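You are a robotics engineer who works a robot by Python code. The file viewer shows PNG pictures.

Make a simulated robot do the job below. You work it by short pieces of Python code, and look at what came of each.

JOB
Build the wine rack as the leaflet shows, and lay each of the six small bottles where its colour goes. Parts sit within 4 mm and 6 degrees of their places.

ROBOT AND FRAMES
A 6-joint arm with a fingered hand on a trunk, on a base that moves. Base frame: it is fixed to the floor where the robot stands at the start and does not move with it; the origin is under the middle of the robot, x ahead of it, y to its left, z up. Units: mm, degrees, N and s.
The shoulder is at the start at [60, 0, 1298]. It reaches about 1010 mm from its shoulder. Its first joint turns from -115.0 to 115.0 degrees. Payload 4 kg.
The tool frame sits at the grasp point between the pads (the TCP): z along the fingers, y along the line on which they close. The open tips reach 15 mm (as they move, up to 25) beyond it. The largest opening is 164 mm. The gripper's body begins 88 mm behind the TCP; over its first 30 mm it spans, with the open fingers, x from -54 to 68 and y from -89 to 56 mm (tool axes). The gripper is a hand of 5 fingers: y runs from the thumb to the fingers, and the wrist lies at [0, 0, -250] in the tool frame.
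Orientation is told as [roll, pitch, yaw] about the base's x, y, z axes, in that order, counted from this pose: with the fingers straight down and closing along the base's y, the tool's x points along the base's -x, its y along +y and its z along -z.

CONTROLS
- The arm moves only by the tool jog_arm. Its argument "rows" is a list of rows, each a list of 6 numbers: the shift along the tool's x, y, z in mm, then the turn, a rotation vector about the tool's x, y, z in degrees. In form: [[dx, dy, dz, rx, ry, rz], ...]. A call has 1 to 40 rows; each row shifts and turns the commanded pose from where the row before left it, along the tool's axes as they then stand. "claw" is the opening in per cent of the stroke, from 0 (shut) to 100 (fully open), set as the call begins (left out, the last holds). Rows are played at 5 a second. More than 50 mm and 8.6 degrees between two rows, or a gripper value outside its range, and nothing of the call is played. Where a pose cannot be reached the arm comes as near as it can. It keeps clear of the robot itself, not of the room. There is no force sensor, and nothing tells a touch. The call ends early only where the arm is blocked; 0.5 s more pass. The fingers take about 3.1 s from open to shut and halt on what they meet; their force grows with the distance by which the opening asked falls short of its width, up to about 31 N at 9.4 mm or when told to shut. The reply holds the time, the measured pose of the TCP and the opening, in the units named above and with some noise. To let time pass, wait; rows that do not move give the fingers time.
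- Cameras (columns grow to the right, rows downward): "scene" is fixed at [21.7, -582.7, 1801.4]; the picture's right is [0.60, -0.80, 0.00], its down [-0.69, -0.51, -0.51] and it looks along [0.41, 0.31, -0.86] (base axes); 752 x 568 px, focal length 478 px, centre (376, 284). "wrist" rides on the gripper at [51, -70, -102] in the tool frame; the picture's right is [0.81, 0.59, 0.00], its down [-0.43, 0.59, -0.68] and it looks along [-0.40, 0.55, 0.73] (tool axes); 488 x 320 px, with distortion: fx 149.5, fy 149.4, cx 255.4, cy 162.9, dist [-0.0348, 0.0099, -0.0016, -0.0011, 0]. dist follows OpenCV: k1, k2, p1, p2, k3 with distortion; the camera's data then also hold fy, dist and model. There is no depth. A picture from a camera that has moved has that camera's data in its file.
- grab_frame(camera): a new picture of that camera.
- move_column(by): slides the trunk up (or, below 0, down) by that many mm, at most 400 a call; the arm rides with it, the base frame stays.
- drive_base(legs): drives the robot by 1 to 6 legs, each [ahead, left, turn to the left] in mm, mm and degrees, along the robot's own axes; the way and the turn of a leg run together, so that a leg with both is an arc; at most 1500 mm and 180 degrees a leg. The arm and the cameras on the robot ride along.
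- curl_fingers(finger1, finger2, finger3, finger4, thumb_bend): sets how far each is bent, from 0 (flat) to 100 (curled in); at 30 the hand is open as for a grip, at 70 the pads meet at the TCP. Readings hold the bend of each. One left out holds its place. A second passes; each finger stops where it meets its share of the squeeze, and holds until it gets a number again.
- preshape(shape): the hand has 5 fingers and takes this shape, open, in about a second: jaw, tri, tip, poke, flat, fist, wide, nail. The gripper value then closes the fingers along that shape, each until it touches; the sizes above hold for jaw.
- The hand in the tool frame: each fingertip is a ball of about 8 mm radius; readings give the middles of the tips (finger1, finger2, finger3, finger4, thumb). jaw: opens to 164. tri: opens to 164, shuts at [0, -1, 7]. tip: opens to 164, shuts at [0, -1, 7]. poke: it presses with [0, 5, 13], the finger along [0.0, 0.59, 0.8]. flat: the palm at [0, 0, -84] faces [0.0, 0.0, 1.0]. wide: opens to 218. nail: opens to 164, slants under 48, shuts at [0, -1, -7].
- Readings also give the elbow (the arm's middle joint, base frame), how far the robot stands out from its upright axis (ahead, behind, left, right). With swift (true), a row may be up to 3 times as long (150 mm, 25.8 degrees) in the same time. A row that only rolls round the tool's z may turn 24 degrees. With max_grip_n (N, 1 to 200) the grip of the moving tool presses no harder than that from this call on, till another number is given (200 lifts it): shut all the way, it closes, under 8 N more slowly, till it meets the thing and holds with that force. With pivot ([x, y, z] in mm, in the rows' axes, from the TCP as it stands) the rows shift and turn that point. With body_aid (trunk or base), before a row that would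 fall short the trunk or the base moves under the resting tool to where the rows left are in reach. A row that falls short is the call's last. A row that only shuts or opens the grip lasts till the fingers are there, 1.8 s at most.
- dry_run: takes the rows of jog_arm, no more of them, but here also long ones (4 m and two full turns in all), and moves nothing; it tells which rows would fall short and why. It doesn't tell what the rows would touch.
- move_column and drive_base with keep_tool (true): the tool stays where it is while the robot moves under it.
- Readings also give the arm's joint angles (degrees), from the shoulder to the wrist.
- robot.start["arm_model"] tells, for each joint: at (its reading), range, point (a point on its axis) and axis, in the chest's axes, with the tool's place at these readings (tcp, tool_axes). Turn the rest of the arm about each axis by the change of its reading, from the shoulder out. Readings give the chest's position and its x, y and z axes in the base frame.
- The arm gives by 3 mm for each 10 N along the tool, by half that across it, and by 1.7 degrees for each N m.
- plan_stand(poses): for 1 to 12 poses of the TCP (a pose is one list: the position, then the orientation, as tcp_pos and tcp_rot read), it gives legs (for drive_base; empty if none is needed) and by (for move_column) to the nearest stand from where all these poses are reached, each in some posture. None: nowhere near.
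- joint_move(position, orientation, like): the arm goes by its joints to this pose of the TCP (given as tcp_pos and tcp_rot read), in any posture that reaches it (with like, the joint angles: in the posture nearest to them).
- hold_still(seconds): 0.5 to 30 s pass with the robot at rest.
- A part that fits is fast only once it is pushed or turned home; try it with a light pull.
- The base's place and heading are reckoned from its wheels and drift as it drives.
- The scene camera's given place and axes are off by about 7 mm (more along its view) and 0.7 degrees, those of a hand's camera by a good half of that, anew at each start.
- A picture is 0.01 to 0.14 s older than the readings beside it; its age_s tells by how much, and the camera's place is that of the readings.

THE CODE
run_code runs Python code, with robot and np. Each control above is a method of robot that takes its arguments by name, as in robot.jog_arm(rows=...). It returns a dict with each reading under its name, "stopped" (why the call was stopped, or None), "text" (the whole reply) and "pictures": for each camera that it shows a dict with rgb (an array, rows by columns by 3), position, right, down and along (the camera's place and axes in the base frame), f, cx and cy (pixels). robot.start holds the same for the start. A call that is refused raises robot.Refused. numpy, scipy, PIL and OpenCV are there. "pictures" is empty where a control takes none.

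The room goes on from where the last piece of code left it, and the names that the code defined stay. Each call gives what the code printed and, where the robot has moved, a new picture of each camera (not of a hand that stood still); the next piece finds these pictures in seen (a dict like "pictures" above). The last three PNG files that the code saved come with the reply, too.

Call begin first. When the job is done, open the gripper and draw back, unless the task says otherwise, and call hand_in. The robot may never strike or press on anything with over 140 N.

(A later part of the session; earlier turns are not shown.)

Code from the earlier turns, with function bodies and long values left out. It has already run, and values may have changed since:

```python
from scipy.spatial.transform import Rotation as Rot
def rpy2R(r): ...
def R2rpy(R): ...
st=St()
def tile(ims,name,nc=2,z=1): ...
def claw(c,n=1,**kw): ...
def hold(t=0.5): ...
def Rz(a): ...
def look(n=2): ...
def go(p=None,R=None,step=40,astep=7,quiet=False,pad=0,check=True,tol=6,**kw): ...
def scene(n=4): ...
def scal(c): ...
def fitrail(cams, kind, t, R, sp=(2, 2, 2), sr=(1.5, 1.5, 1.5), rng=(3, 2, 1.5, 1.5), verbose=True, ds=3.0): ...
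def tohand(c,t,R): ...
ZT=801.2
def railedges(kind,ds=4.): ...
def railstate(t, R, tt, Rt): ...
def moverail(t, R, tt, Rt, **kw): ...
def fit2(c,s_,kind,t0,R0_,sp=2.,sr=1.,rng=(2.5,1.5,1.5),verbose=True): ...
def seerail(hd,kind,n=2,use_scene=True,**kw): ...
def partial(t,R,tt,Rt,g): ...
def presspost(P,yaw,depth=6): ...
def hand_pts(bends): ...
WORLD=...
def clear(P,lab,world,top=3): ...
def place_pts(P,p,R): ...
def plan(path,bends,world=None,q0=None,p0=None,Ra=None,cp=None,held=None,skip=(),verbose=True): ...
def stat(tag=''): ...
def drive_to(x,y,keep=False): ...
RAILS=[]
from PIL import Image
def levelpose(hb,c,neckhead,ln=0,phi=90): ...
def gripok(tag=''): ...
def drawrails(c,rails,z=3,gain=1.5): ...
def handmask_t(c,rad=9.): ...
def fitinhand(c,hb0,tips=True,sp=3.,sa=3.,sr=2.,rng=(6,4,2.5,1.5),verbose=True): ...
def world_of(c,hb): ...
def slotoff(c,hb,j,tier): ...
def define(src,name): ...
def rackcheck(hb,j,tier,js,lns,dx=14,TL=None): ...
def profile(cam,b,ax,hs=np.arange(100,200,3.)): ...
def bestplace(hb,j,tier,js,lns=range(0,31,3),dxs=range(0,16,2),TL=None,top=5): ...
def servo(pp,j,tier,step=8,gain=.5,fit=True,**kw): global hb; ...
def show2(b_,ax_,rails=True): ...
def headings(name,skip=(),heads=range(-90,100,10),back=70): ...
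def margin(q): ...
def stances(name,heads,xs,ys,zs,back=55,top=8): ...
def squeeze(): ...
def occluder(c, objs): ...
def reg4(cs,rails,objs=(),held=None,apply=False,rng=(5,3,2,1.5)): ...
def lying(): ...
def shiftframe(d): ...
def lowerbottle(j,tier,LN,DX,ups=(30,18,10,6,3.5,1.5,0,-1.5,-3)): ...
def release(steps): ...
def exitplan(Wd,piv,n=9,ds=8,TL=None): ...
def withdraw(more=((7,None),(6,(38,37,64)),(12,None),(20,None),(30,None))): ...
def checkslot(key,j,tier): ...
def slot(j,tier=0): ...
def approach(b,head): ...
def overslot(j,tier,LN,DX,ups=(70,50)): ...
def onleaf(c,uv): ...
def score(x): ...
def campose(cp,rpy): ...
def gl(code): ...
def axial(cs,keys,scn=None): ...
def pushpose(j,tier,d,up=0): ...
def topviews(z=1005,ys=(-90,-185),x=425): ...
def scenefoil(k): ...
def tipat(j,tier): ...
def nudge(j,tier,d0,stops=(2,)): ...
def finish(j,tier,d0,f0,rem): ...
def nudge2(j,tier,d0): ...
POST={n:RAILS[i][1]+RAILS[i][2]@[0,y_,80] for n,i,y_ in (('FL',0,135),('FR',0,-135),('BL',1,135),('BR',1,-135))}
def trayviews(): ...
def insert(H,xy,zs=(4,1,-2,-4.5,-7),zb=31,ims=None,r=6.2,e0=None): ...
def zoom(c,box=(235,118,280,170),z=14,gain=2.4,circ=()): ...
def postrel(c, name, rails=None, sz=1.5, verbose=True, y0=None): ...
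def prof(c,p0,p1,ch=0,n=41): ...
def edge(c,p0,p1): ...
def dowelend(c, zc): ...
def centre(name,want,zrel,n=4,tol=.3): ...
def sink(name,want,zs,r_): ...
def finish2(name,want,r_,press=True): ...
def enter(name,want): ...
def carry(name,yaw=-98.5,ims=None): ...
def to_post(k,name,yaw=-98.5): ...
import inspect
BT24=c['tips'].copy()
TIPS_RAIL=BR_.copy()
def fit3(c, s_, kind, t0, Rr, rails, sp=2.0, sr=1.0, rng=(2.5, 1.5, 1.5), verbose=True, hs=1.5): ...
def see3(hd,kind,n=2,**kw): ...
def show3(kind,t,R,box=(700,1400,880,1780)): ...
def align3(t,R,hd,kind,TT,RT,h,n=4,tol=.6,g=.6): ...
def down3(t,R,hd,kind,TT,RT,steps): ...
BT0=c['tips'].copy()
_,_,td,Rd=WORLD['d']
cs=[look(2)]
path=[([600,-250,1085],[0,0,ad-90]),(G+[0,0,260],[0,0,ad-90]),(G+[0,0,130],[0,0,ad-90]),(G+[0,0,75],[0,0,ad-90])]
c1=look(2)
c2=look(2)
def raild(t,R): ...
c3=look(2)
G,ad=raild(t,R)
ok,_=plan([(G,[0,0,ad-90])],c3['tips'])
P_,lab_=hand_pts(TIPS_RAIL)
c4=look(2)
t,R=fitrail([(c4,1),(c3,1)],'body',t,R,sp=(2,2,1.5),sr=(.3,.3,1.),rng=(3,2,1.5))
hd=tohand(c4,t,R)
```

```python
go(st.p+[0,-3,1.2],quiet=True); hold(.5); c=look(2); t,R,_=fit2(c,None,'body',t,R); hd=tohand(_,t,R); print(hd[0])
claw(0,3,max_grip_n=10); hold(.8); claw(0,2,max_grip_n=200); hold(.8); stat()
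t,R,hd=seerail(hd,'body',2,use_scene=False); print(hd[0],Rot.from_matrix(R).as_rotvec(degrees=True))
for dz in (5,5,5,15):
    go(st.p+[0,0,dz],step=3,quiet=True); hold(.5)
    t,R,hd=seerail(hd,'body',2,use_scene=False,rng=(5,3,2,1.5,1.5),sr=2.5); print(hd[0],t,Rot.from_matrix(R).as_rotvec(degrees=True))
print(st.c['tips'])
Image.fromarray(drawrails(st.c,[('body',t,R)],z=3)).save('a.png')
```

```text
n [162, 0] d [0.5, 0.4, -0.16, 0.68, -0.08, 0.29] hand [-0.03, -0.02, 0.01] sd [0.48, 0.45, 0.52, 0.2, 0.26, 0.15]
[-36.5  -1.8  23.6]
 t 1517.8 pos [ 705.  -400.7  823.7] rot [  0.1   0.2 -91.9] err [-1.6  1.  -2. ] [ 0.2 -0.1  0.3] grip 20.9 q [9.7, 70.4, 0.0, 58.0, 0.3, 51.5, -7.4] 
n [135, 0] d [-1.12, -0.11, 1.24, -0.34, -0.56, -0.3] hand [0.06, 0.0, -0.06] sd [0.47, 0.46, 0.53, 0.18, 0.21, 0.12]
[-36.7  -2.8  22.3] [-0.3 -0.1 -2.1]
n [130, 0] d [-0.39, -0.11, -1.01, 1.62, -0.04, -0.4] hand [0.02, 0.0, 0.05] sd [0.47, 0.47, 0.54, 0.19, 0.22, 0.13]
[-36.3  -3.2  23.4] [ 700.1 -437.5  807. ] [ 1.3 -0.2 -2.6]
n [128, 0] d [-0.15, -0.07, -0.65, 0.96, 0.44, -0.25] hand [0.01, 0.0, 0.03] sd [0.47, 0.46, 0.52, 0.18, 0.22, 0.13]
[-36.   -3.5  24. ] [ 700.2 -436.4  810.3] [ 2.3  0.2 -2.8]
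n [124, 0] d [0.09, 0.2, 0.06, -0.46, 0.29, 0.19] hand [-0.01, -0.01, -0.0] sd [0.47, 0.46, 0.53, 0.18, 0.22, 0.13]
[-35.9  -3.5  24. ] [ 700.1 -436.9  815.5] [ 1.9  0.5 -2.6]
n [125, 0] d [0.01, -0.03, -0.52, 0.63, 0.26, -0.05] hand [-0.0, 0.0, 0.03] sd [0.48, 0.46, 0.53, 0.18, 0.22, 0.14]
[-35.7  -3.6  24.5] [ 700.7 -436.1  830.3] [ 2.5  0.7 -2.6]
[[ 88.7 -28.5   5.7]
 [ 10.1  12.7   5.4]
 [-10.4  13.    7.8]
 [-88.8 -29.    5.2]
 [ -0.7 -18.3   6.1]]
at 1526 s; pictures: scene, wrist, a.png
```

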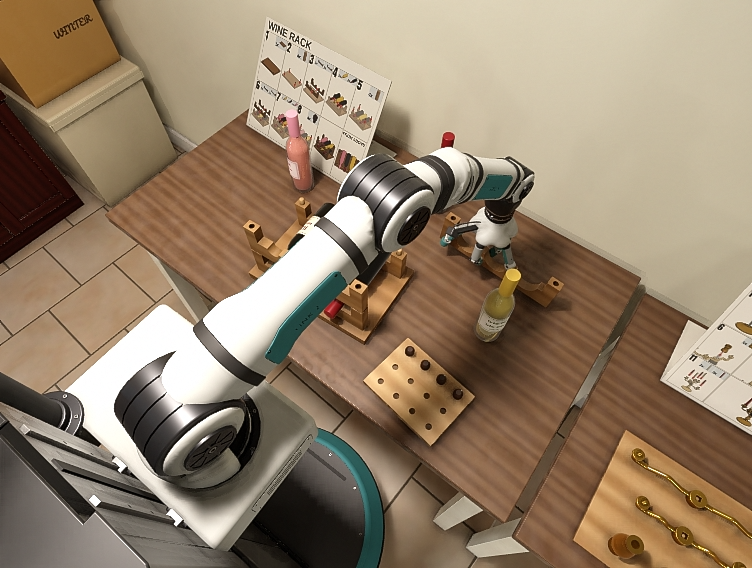

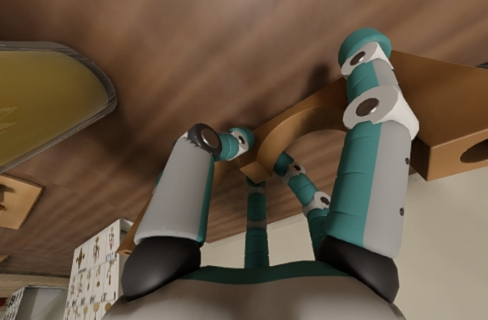

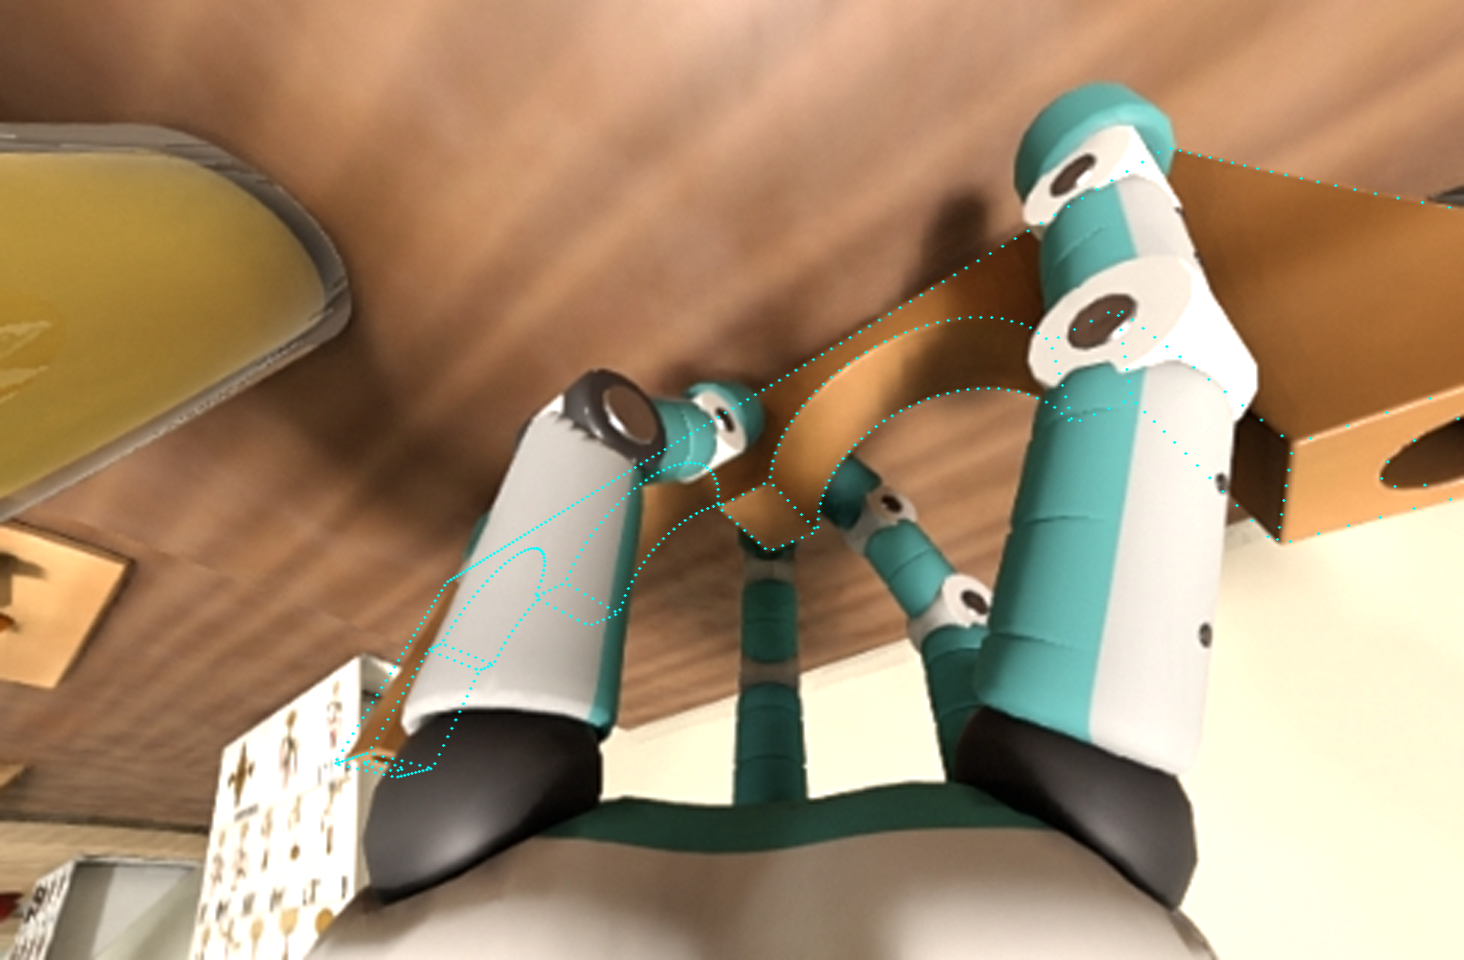

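```python
WORLD.pop('d',None)
TT=RAILS[1][1]+RAILS[1][2]@[0,0,80]; RT=Rz(3.95); TIPS_R=st.c['tips'].copy(); X_,_=railedges('body',10.); heldp=np.c_[X_@hd[1].T+hd[0],np.zeros(len(X_))]
t,R=st.p+st.R@hd[0],st.R@hd[1]; dR=RT@R.T; pT=TT+dR@(st.p-t); RTT=dR@st.R; print(TT,pT,R2rpy(RTT))
path=[([st.p[0],st.p[1],1085],st.R),([600,-230,1085],RTT),(pT+[0,0,150],RTT),(pT+[0,0,55],RTT)]
ok,q=plan(path+[(pT+[0,0,2],RTT)],TIPS_R,held=heldp); assert ok
for a in path: go(*a,step=20,quiet=True)
hold(.5); t,R,hd=see3(hd,'body',rng=(4,3,2,1.5,1.5),sr=1.5); railstate(t,R,TT,RT); print(hd[0]); show3('body',t,R,box=(600,1400,880,1780))
```

```text
[ 545.2 -123.7  904.1] [545.5 -86.9 927.2] [  0.8  -2.2 -85.4]
[ 706.6 -401.8 1085. ] q [10. 48. 59.  0. 73. -7.] margin 8 (j6) err 0.0 dq 2 (47.1, 'held', 'table')
[ 600. -230. 1085.] q [-7. 28. 92. -3. 59.  4.] margin 11 (j6) err 0.0 dq 5 (64.6, 'held', 'y2')
[ 545.5  -86.9 1077.2] q [-22.  27.  96.  -3.  57.  20.] margin 23 (j6) err 0.0 dq 2 (100.8, 'held', 'y2')
[545.5 -86.9 982.2] q [-22.  35.  98.  -3.  47.  20.] margin 26 (j6) err 0.0 dq 3 (56.6, 'held', 'back1')
[545.5 -86.9 929.2] q [-22.  40.  98.  -4.  41.  21.] margin 36 (j6) err 0.0 dq 2 (3.6, 'held', 'back1')
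n [(1, True, 136), (1, False, 86), (1, False, 97), (1, False, 117), (0, True, 360), (0, False, 307), (0, False, 292), (0, False, 453)] d [0.29, -0.08, -1.05, 1.64, 0.26, -0.18] hand [-1.45, 0.09, -0.87, 0.05, 0.08, 0.15] scene [0.036, 0.021] rms 0.46
  left [-2.5  1.  55.7] right [-2.   1.2 47.2] turn [1.81, 0.38, 0.11]
[-35.2  -3.4  25.5]
at 1537 s; pictures: scene, wrist, a.png
```

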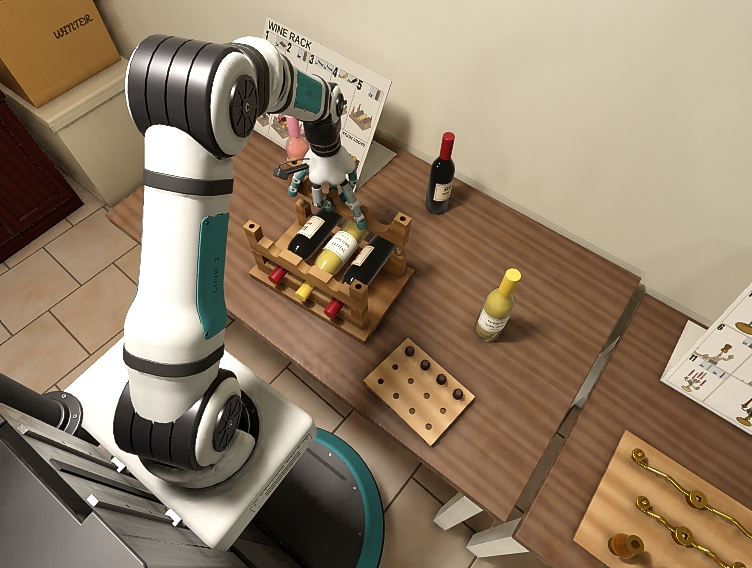

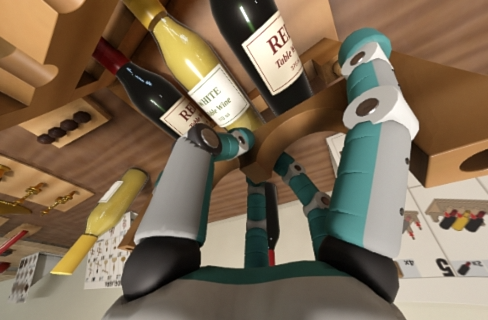

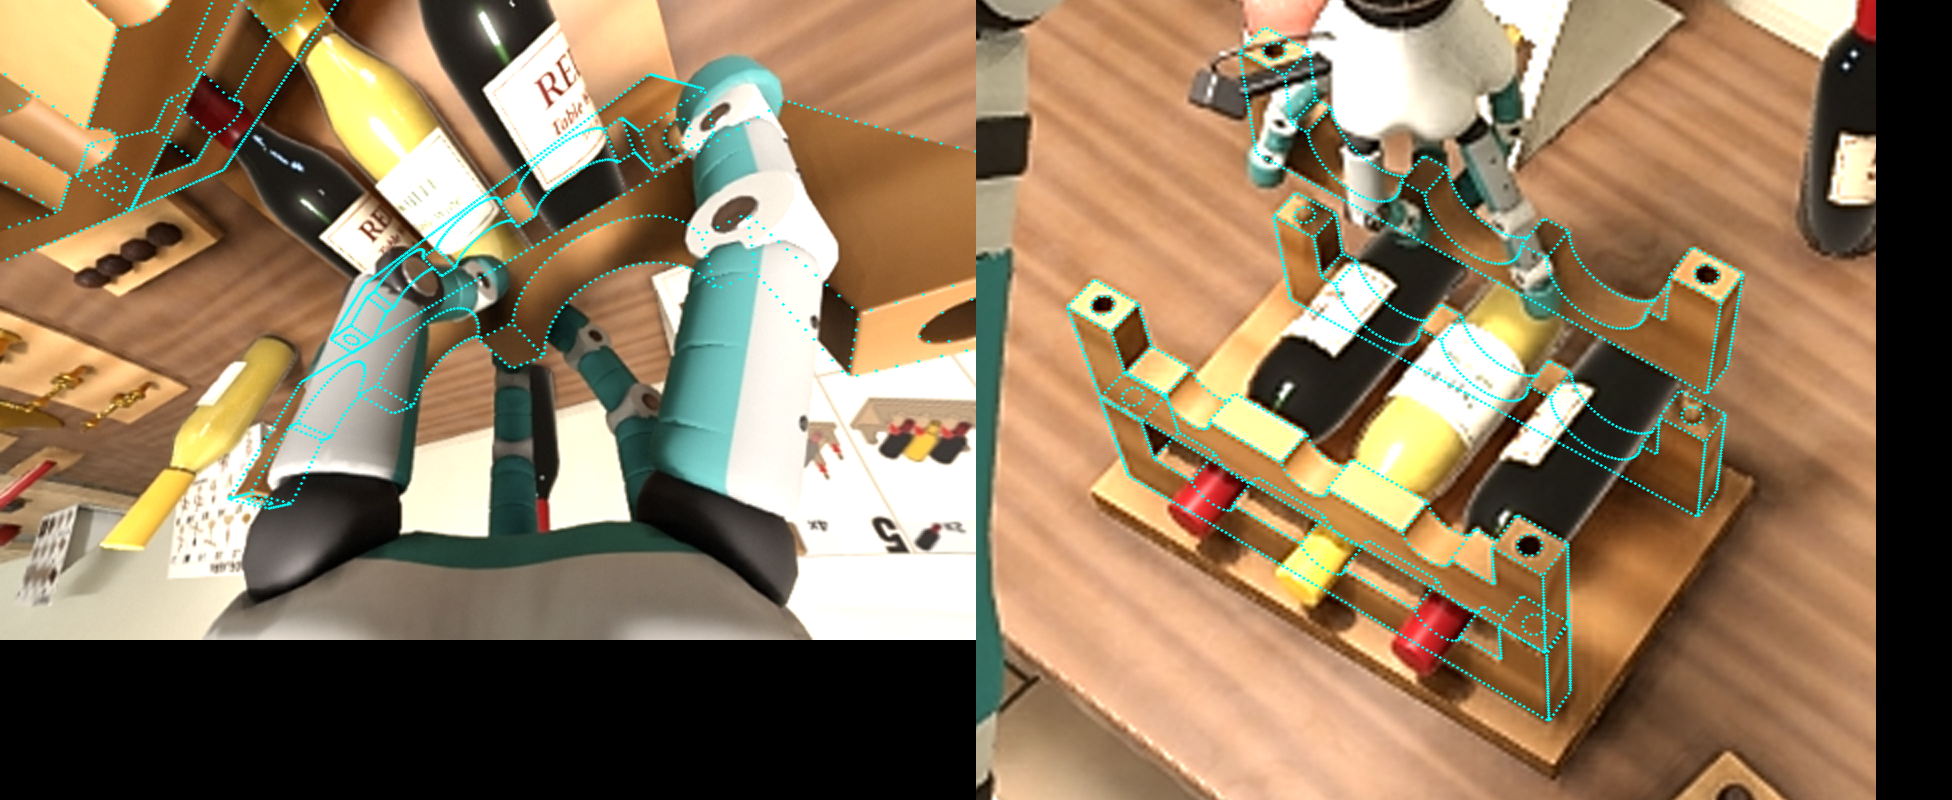

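```python
src=inspect.getsource(fit3).replace("                if k.sum()>2:","                for k2,t2,R2 in rails:\n                    if t2 is not tl: k&=visible((W-t2)@R2,cam,k2,t2,R2)\n                if k.sum()>2:")
define(src,'fit3')
moverail(t,R,*partial(t,R,TT+[0,0,28],RT,.9),step=8,quiet=True); hold(.5)
t,R,hd=see3(hd,'body',rng=(3,2,1.5,1.5)); railstate(t,R,TT,RT); print(hd[0])
t,R,hd=align3(t,R,hd,'body',TT,RT,19,n=5); print(hd[0]); show3('body',t,R,box=(600,1400,880,1780))
```

```text
n [(1, True, 137), (1, False, 88), (1, False, 62), (1, False, 56), (0, True, 358), (0, False, 263), (0, False, 256), (0, False, 453)] d [-0.03, 0.12, -0.31, 0.18, -0.0, -0.05] hand [-1.21, -1.25, -0.03, -0.05, -0.02, 0.26] scene [0.038, 0.021] rms 0.44
  left [-1.1 -0.2 29. ] right [-0.7 -0.2 28.6] turn [0.08, -0.08, 0.09]
[-35.   -3.4  25.8]
  left [-0.4 -0.1 19.9] right [ 0.  -0.1 19.4] turn [0.1, -0.16, 0.08]
[-35.   -3.4  25.9]
at 1542 s; pictures: scene, wrist, a.png
```

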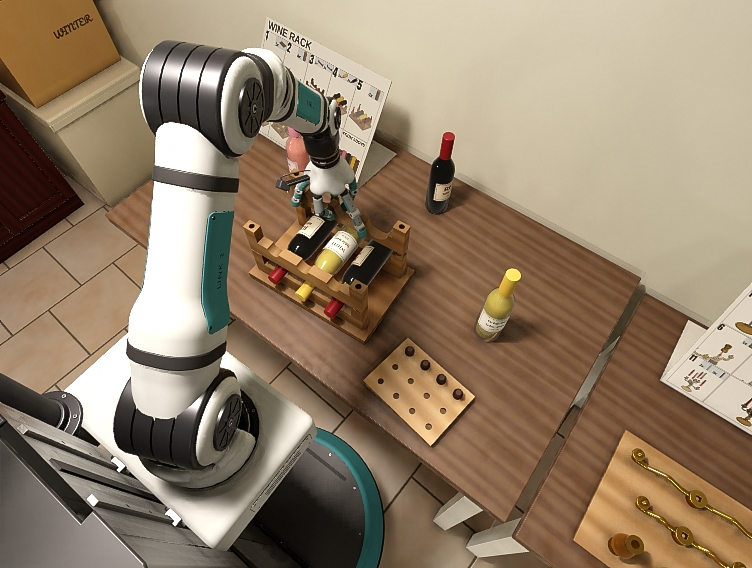

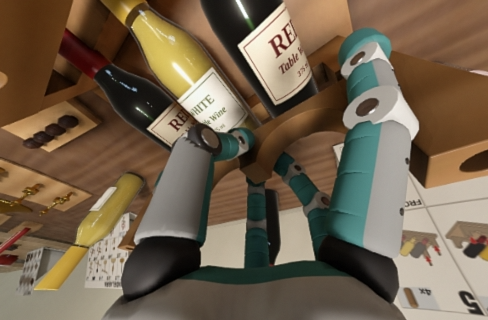

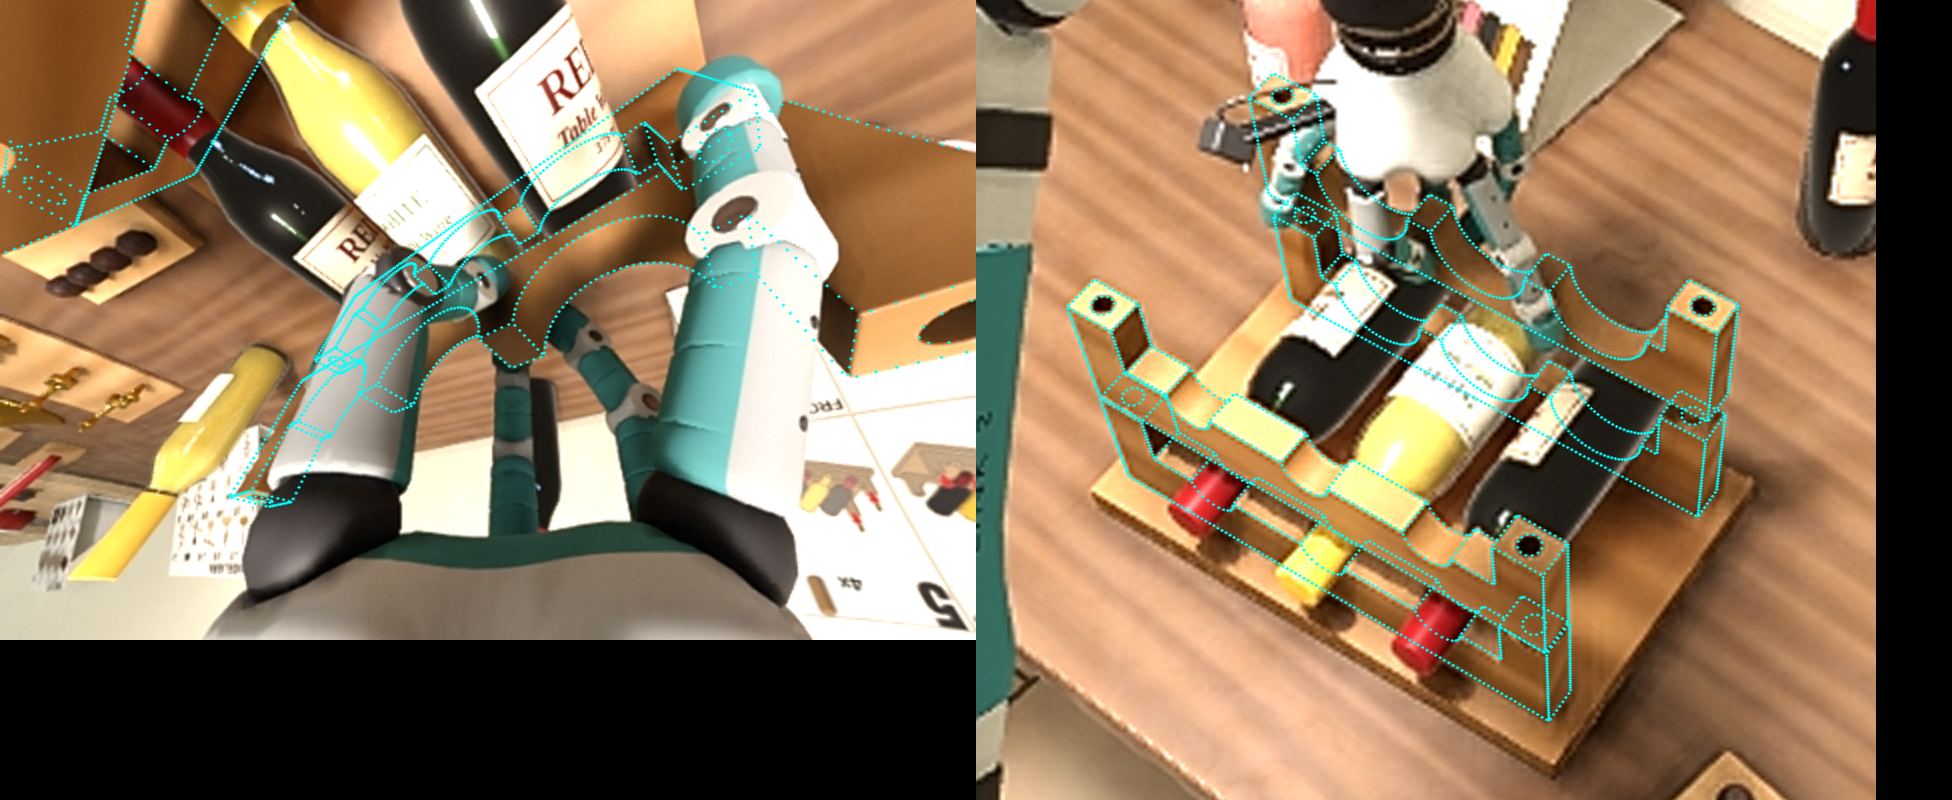

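```python
t,R,hd=down3(t,R,hd,'body',TT,RT,(2.5,2.5,2.5,2.5))
show3('body',t,R,box=(600,1400,880,1780))
```

```text
left [-0.1 -0.7 17.1] right [ 0.1 -0.7 17.1] turn [0.01, -0.18, 0.04]
   sank 2.5 of 2.5 in hand [-35.   -3.4  25.8]
  left [ 0.3 -0.3 15.2] right [ 0.5 -0.3 15.1] turn [0.03, -0.18, 0.05]
   sank 2.0 of 2.5 in hand [-35.   -3.4  25.8]
  left [-0.2 -0.4 12.2] right [-0.9 -0.4 13.3] turn [-0.24, -0.15, -0.15]
   sank 2.4 of 2.5 in hand [-35.1  -3.5  25.6]
  left [ 1.  -0.1 10.3] right [-0.5 -0.1 11.5] turn [-0.25, 0.6, -0.33]
   sank 1.9 of 2.5 in hand [-35.1  -3.7  25.5]
at 1549 s; pictures: scene, wrist, a.png
```

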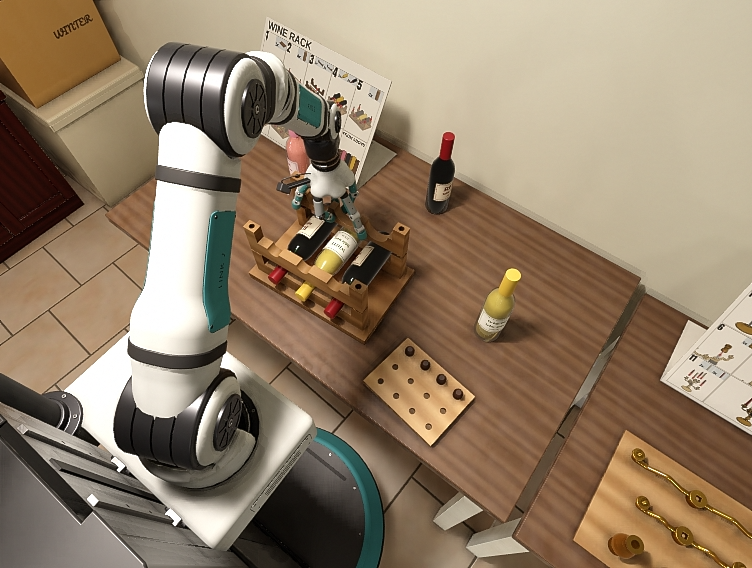

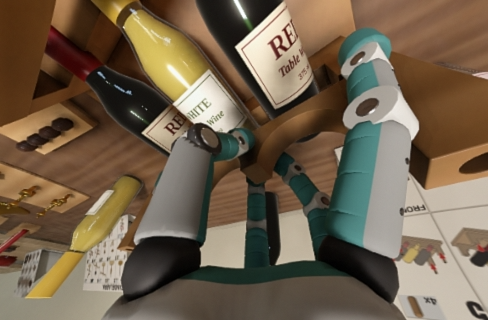

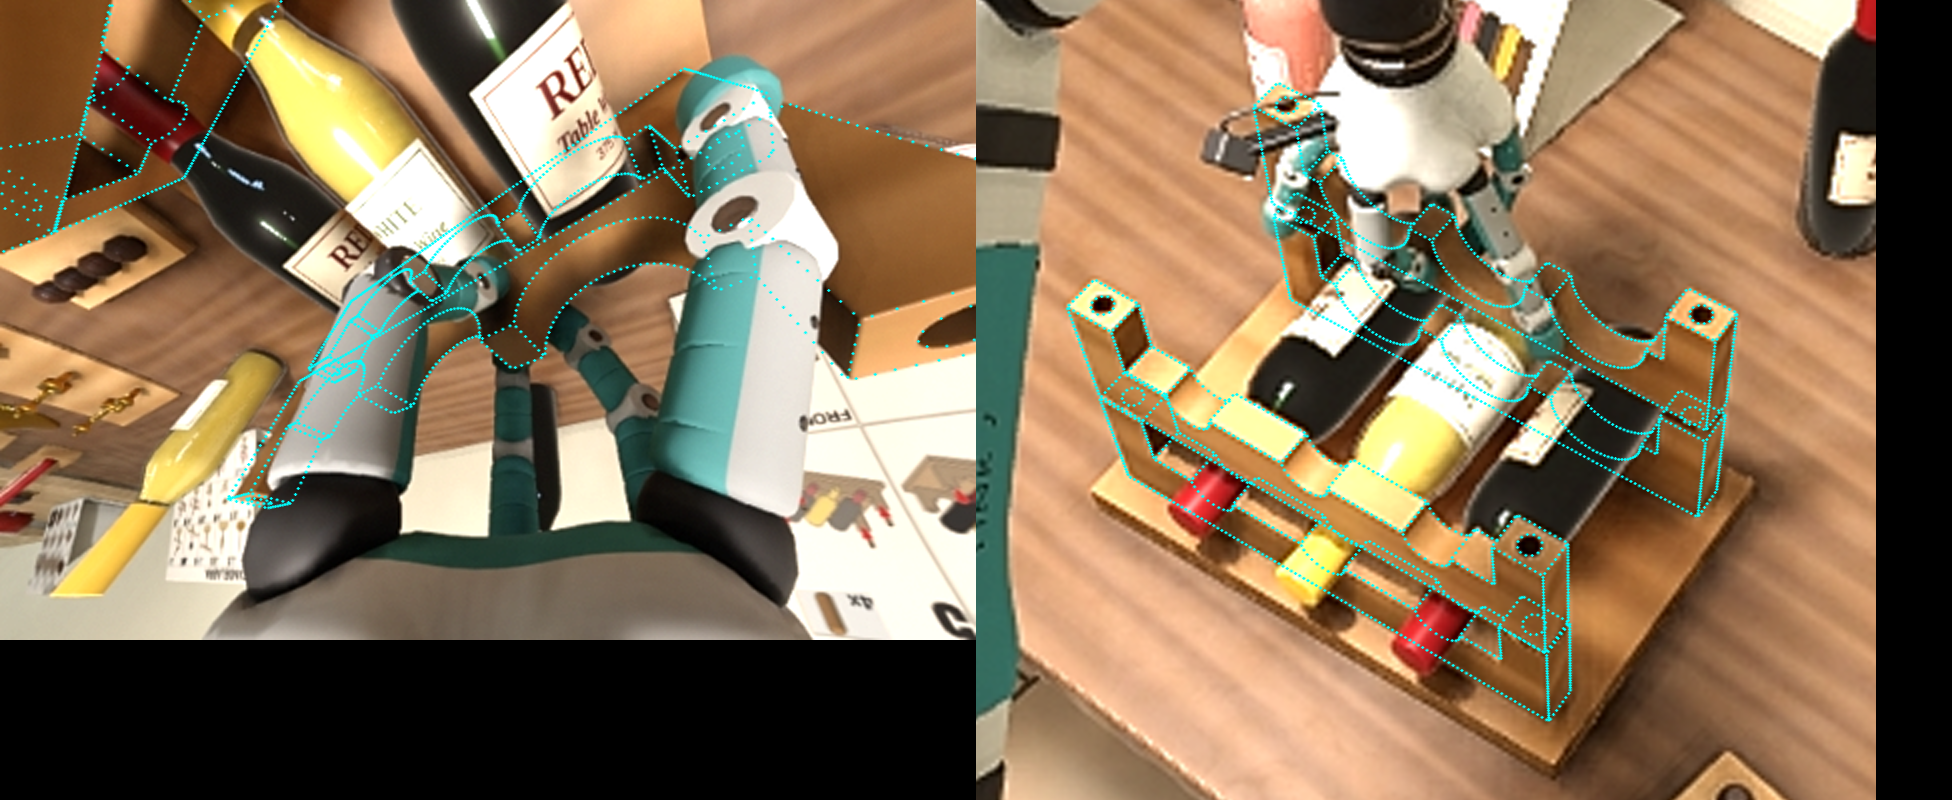

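```python
t,R,hd=down3(t,R,hd,'body',TT,RT,(3,3,3,3))
show3('body',t,R,box=(600,1400,880,1780)); stat()
```

```text
left [ 1.  -0.9  6.7] right [-0.4 -0.9  7.6] turn [-0.18, 0.41, -0.29]
   sank 3.8 of 3.0 in hand [-35.1  -3.7  25.5]
  left [0.1 0.5 4.4] right [-0.7  0.5  3.8] turn [0.12, 0.37, -0.18]
   sank 3.1 of 3.0 in hand [-35.   -3.6  25.6]
  left [ 0.4 -0.5  0.4] right [-1.2 -0.5  2.4] turn [-0.42, -0.15, -0.34]
   sank 2.7 of 3.0 in hand [-35.1  -3.7  25.3]
  left [ 0.5 -0.4  0.4] right [-1.1 -0.4  2.3] turn [-0.41, 0.17, -0.34]
   sank -0.0 of 3.0 in hand [-35.2  -3.8  25.1]
 t 1557.9 pos [547.8 -86.5 927.3] rot [  1.1  -4.  -85.3] err [-0.4 -0.7  1.3] [-0.1 -0.   0.3] grip 21.5 q [-22.8, 41.3, 0.0, 97.1, -6.1, 41.9, 23.1]
at 1558 s; pictures: scene, wrist, a.png
```

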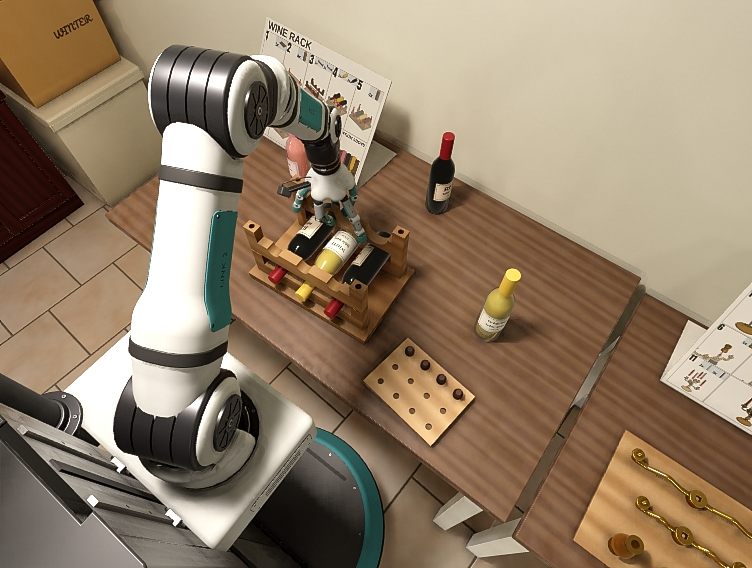

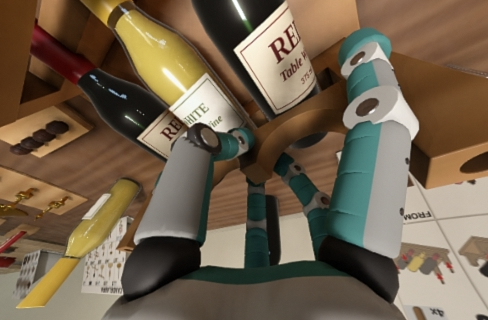

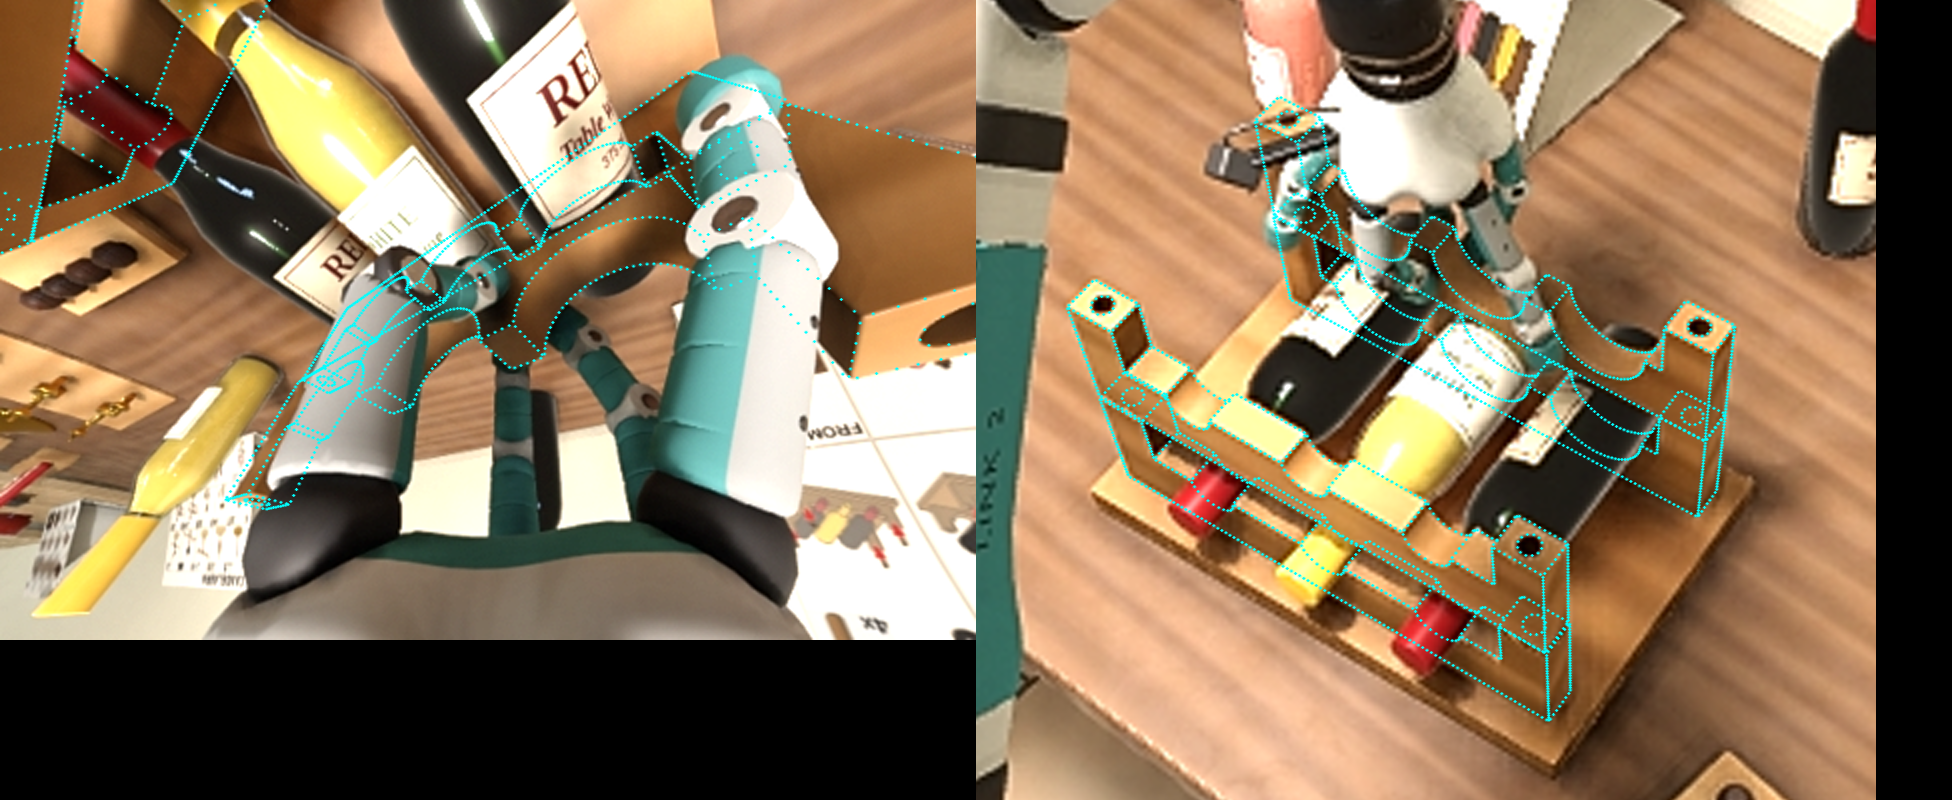

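```python
go(st.p+[0,0,1.5],quiet=True); claw(24,3,max_grip_n=31); go(st.p+[-1.5,0,0],quiet=True); hold(.6)
WORLD['back2']=('rail','body',TT.copy(),RT.copy()); c=look(1)
ok,_=plan([(st.p+[0,0,45],st.R),(st.p+[0,0,125],st.R)],c['tips']); assert ok
go(st.p+[0,0,45],step=8,quiet=True); go(st.p+[0,0,80],step=20,quiet=True); claw(0,1); hold(.8)
c=look(2); s_=scal(scene(3)); t,R,c,s_=fit3(c,s_,'body',t,R,RAILS); railstate(t,R,TT,RT)
ims=[]
for nm in ('BR','BL'):
    P=POST[nm]+[0,0,80]+[.5,0,1]
    ok,_=plan([(P+[0,0,60],[0,0,-86]),(P+[0,0,20],[0,0,-86])],BT0); assert ok
    cs=presspost(P,-86,depth=11); ims+=[zoom(a,box=(220,70,300,130),z=6,gain=1.6) for a in cs]
tile(ims,'b.png')
go([530,-124,1065],quiet=True)
c=look(2); s_=scal(scene(3)); t,R,c,s_=fit3(c,s_,'body',t,R,RAILS); st.c,st.s=c,s_; railstate(t,R,TT,RT); show3('body',t,R,box=(600,1400,880,1780))
```

```text
[546.6 -85.9 972.5] q [-23.  36.  98.  -6.  46.  23.] margin 35 (j6) err 0.0 dq 3 (4.1, 'th', 'back2')
[ 546.6  -85.9 1052.5] q [-23.  29.  96.  -5.  55.  22.] margin 26 (j6) err 0.0 dq 2 (17.1, 'f1', 'back2')
n [(1, True, 401), (1, False, 91), (1, False, 114), (1, False, 218), (0, True, 502), (0, False, 269), (0, False, 195), (0, False, 459)] d [1.17, 1.77, -1.35, 0.55, 0.34, 0.34] hand [-0.36, -0.16, -0.03, -0.03, 0.01, 0.08] scene [0.039, 0.02] rms 0.43
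  left [0.2 1.3 0.2] right [ 0.6  1.3 -0.2] turn [0.1, 0.53, 0.07]
[ 555.1 -258.3 1045. ] q [ -3.  26. 103.   0.  52.  -1.] margin 27 (j6) err 0.0 dq 3 (43.2, 'f3', 'back2')
[ 555.1 -258.3 1005. ] q [ -3.  29. 104.   0.  47.  -1.] margin 32 (j6) err 0.0 dq 2 (3.2, 'f3', 'back2')
press [-1.2 -0.8 15.4] [9.  8.4 4.7]
[ 536.2   11.  1045.2] q [-30.  34.  89.   0.  57.  27.] margin 24 (j6) err 0.0 dq 3 (43.4, 'f3', 'back2')
[ 536.2   11.  1005.2] q [-30.  38.  90.   0.  52.  27.] margin 26 (j6) err 0.0 dq 2 (3.4, 'f3', 'back2')
press [-0.8  0.3 15.8] [8.  8.  3.8]
n [(1, True, 283), (1, False, 96), (1, False, 107), (1, False, 226), (0, True, 470), (0, False, 264), (0, False, 181), (0, False, 466)] d [-0.52, -0.73, 0.19, -0.01, 0.18, -0.16] hand [0.15, 0.58, 0.08, 0.03, -0.08, 0.08] scene [0.038, 0.027] rms 0.41
  left [0.2 1.2 0.6] right [0.2 1.2 0. ] turn [0.11, 0.64, -0.01]
at 1585 s; pictures: scene, wrist, b.png, a.png
```

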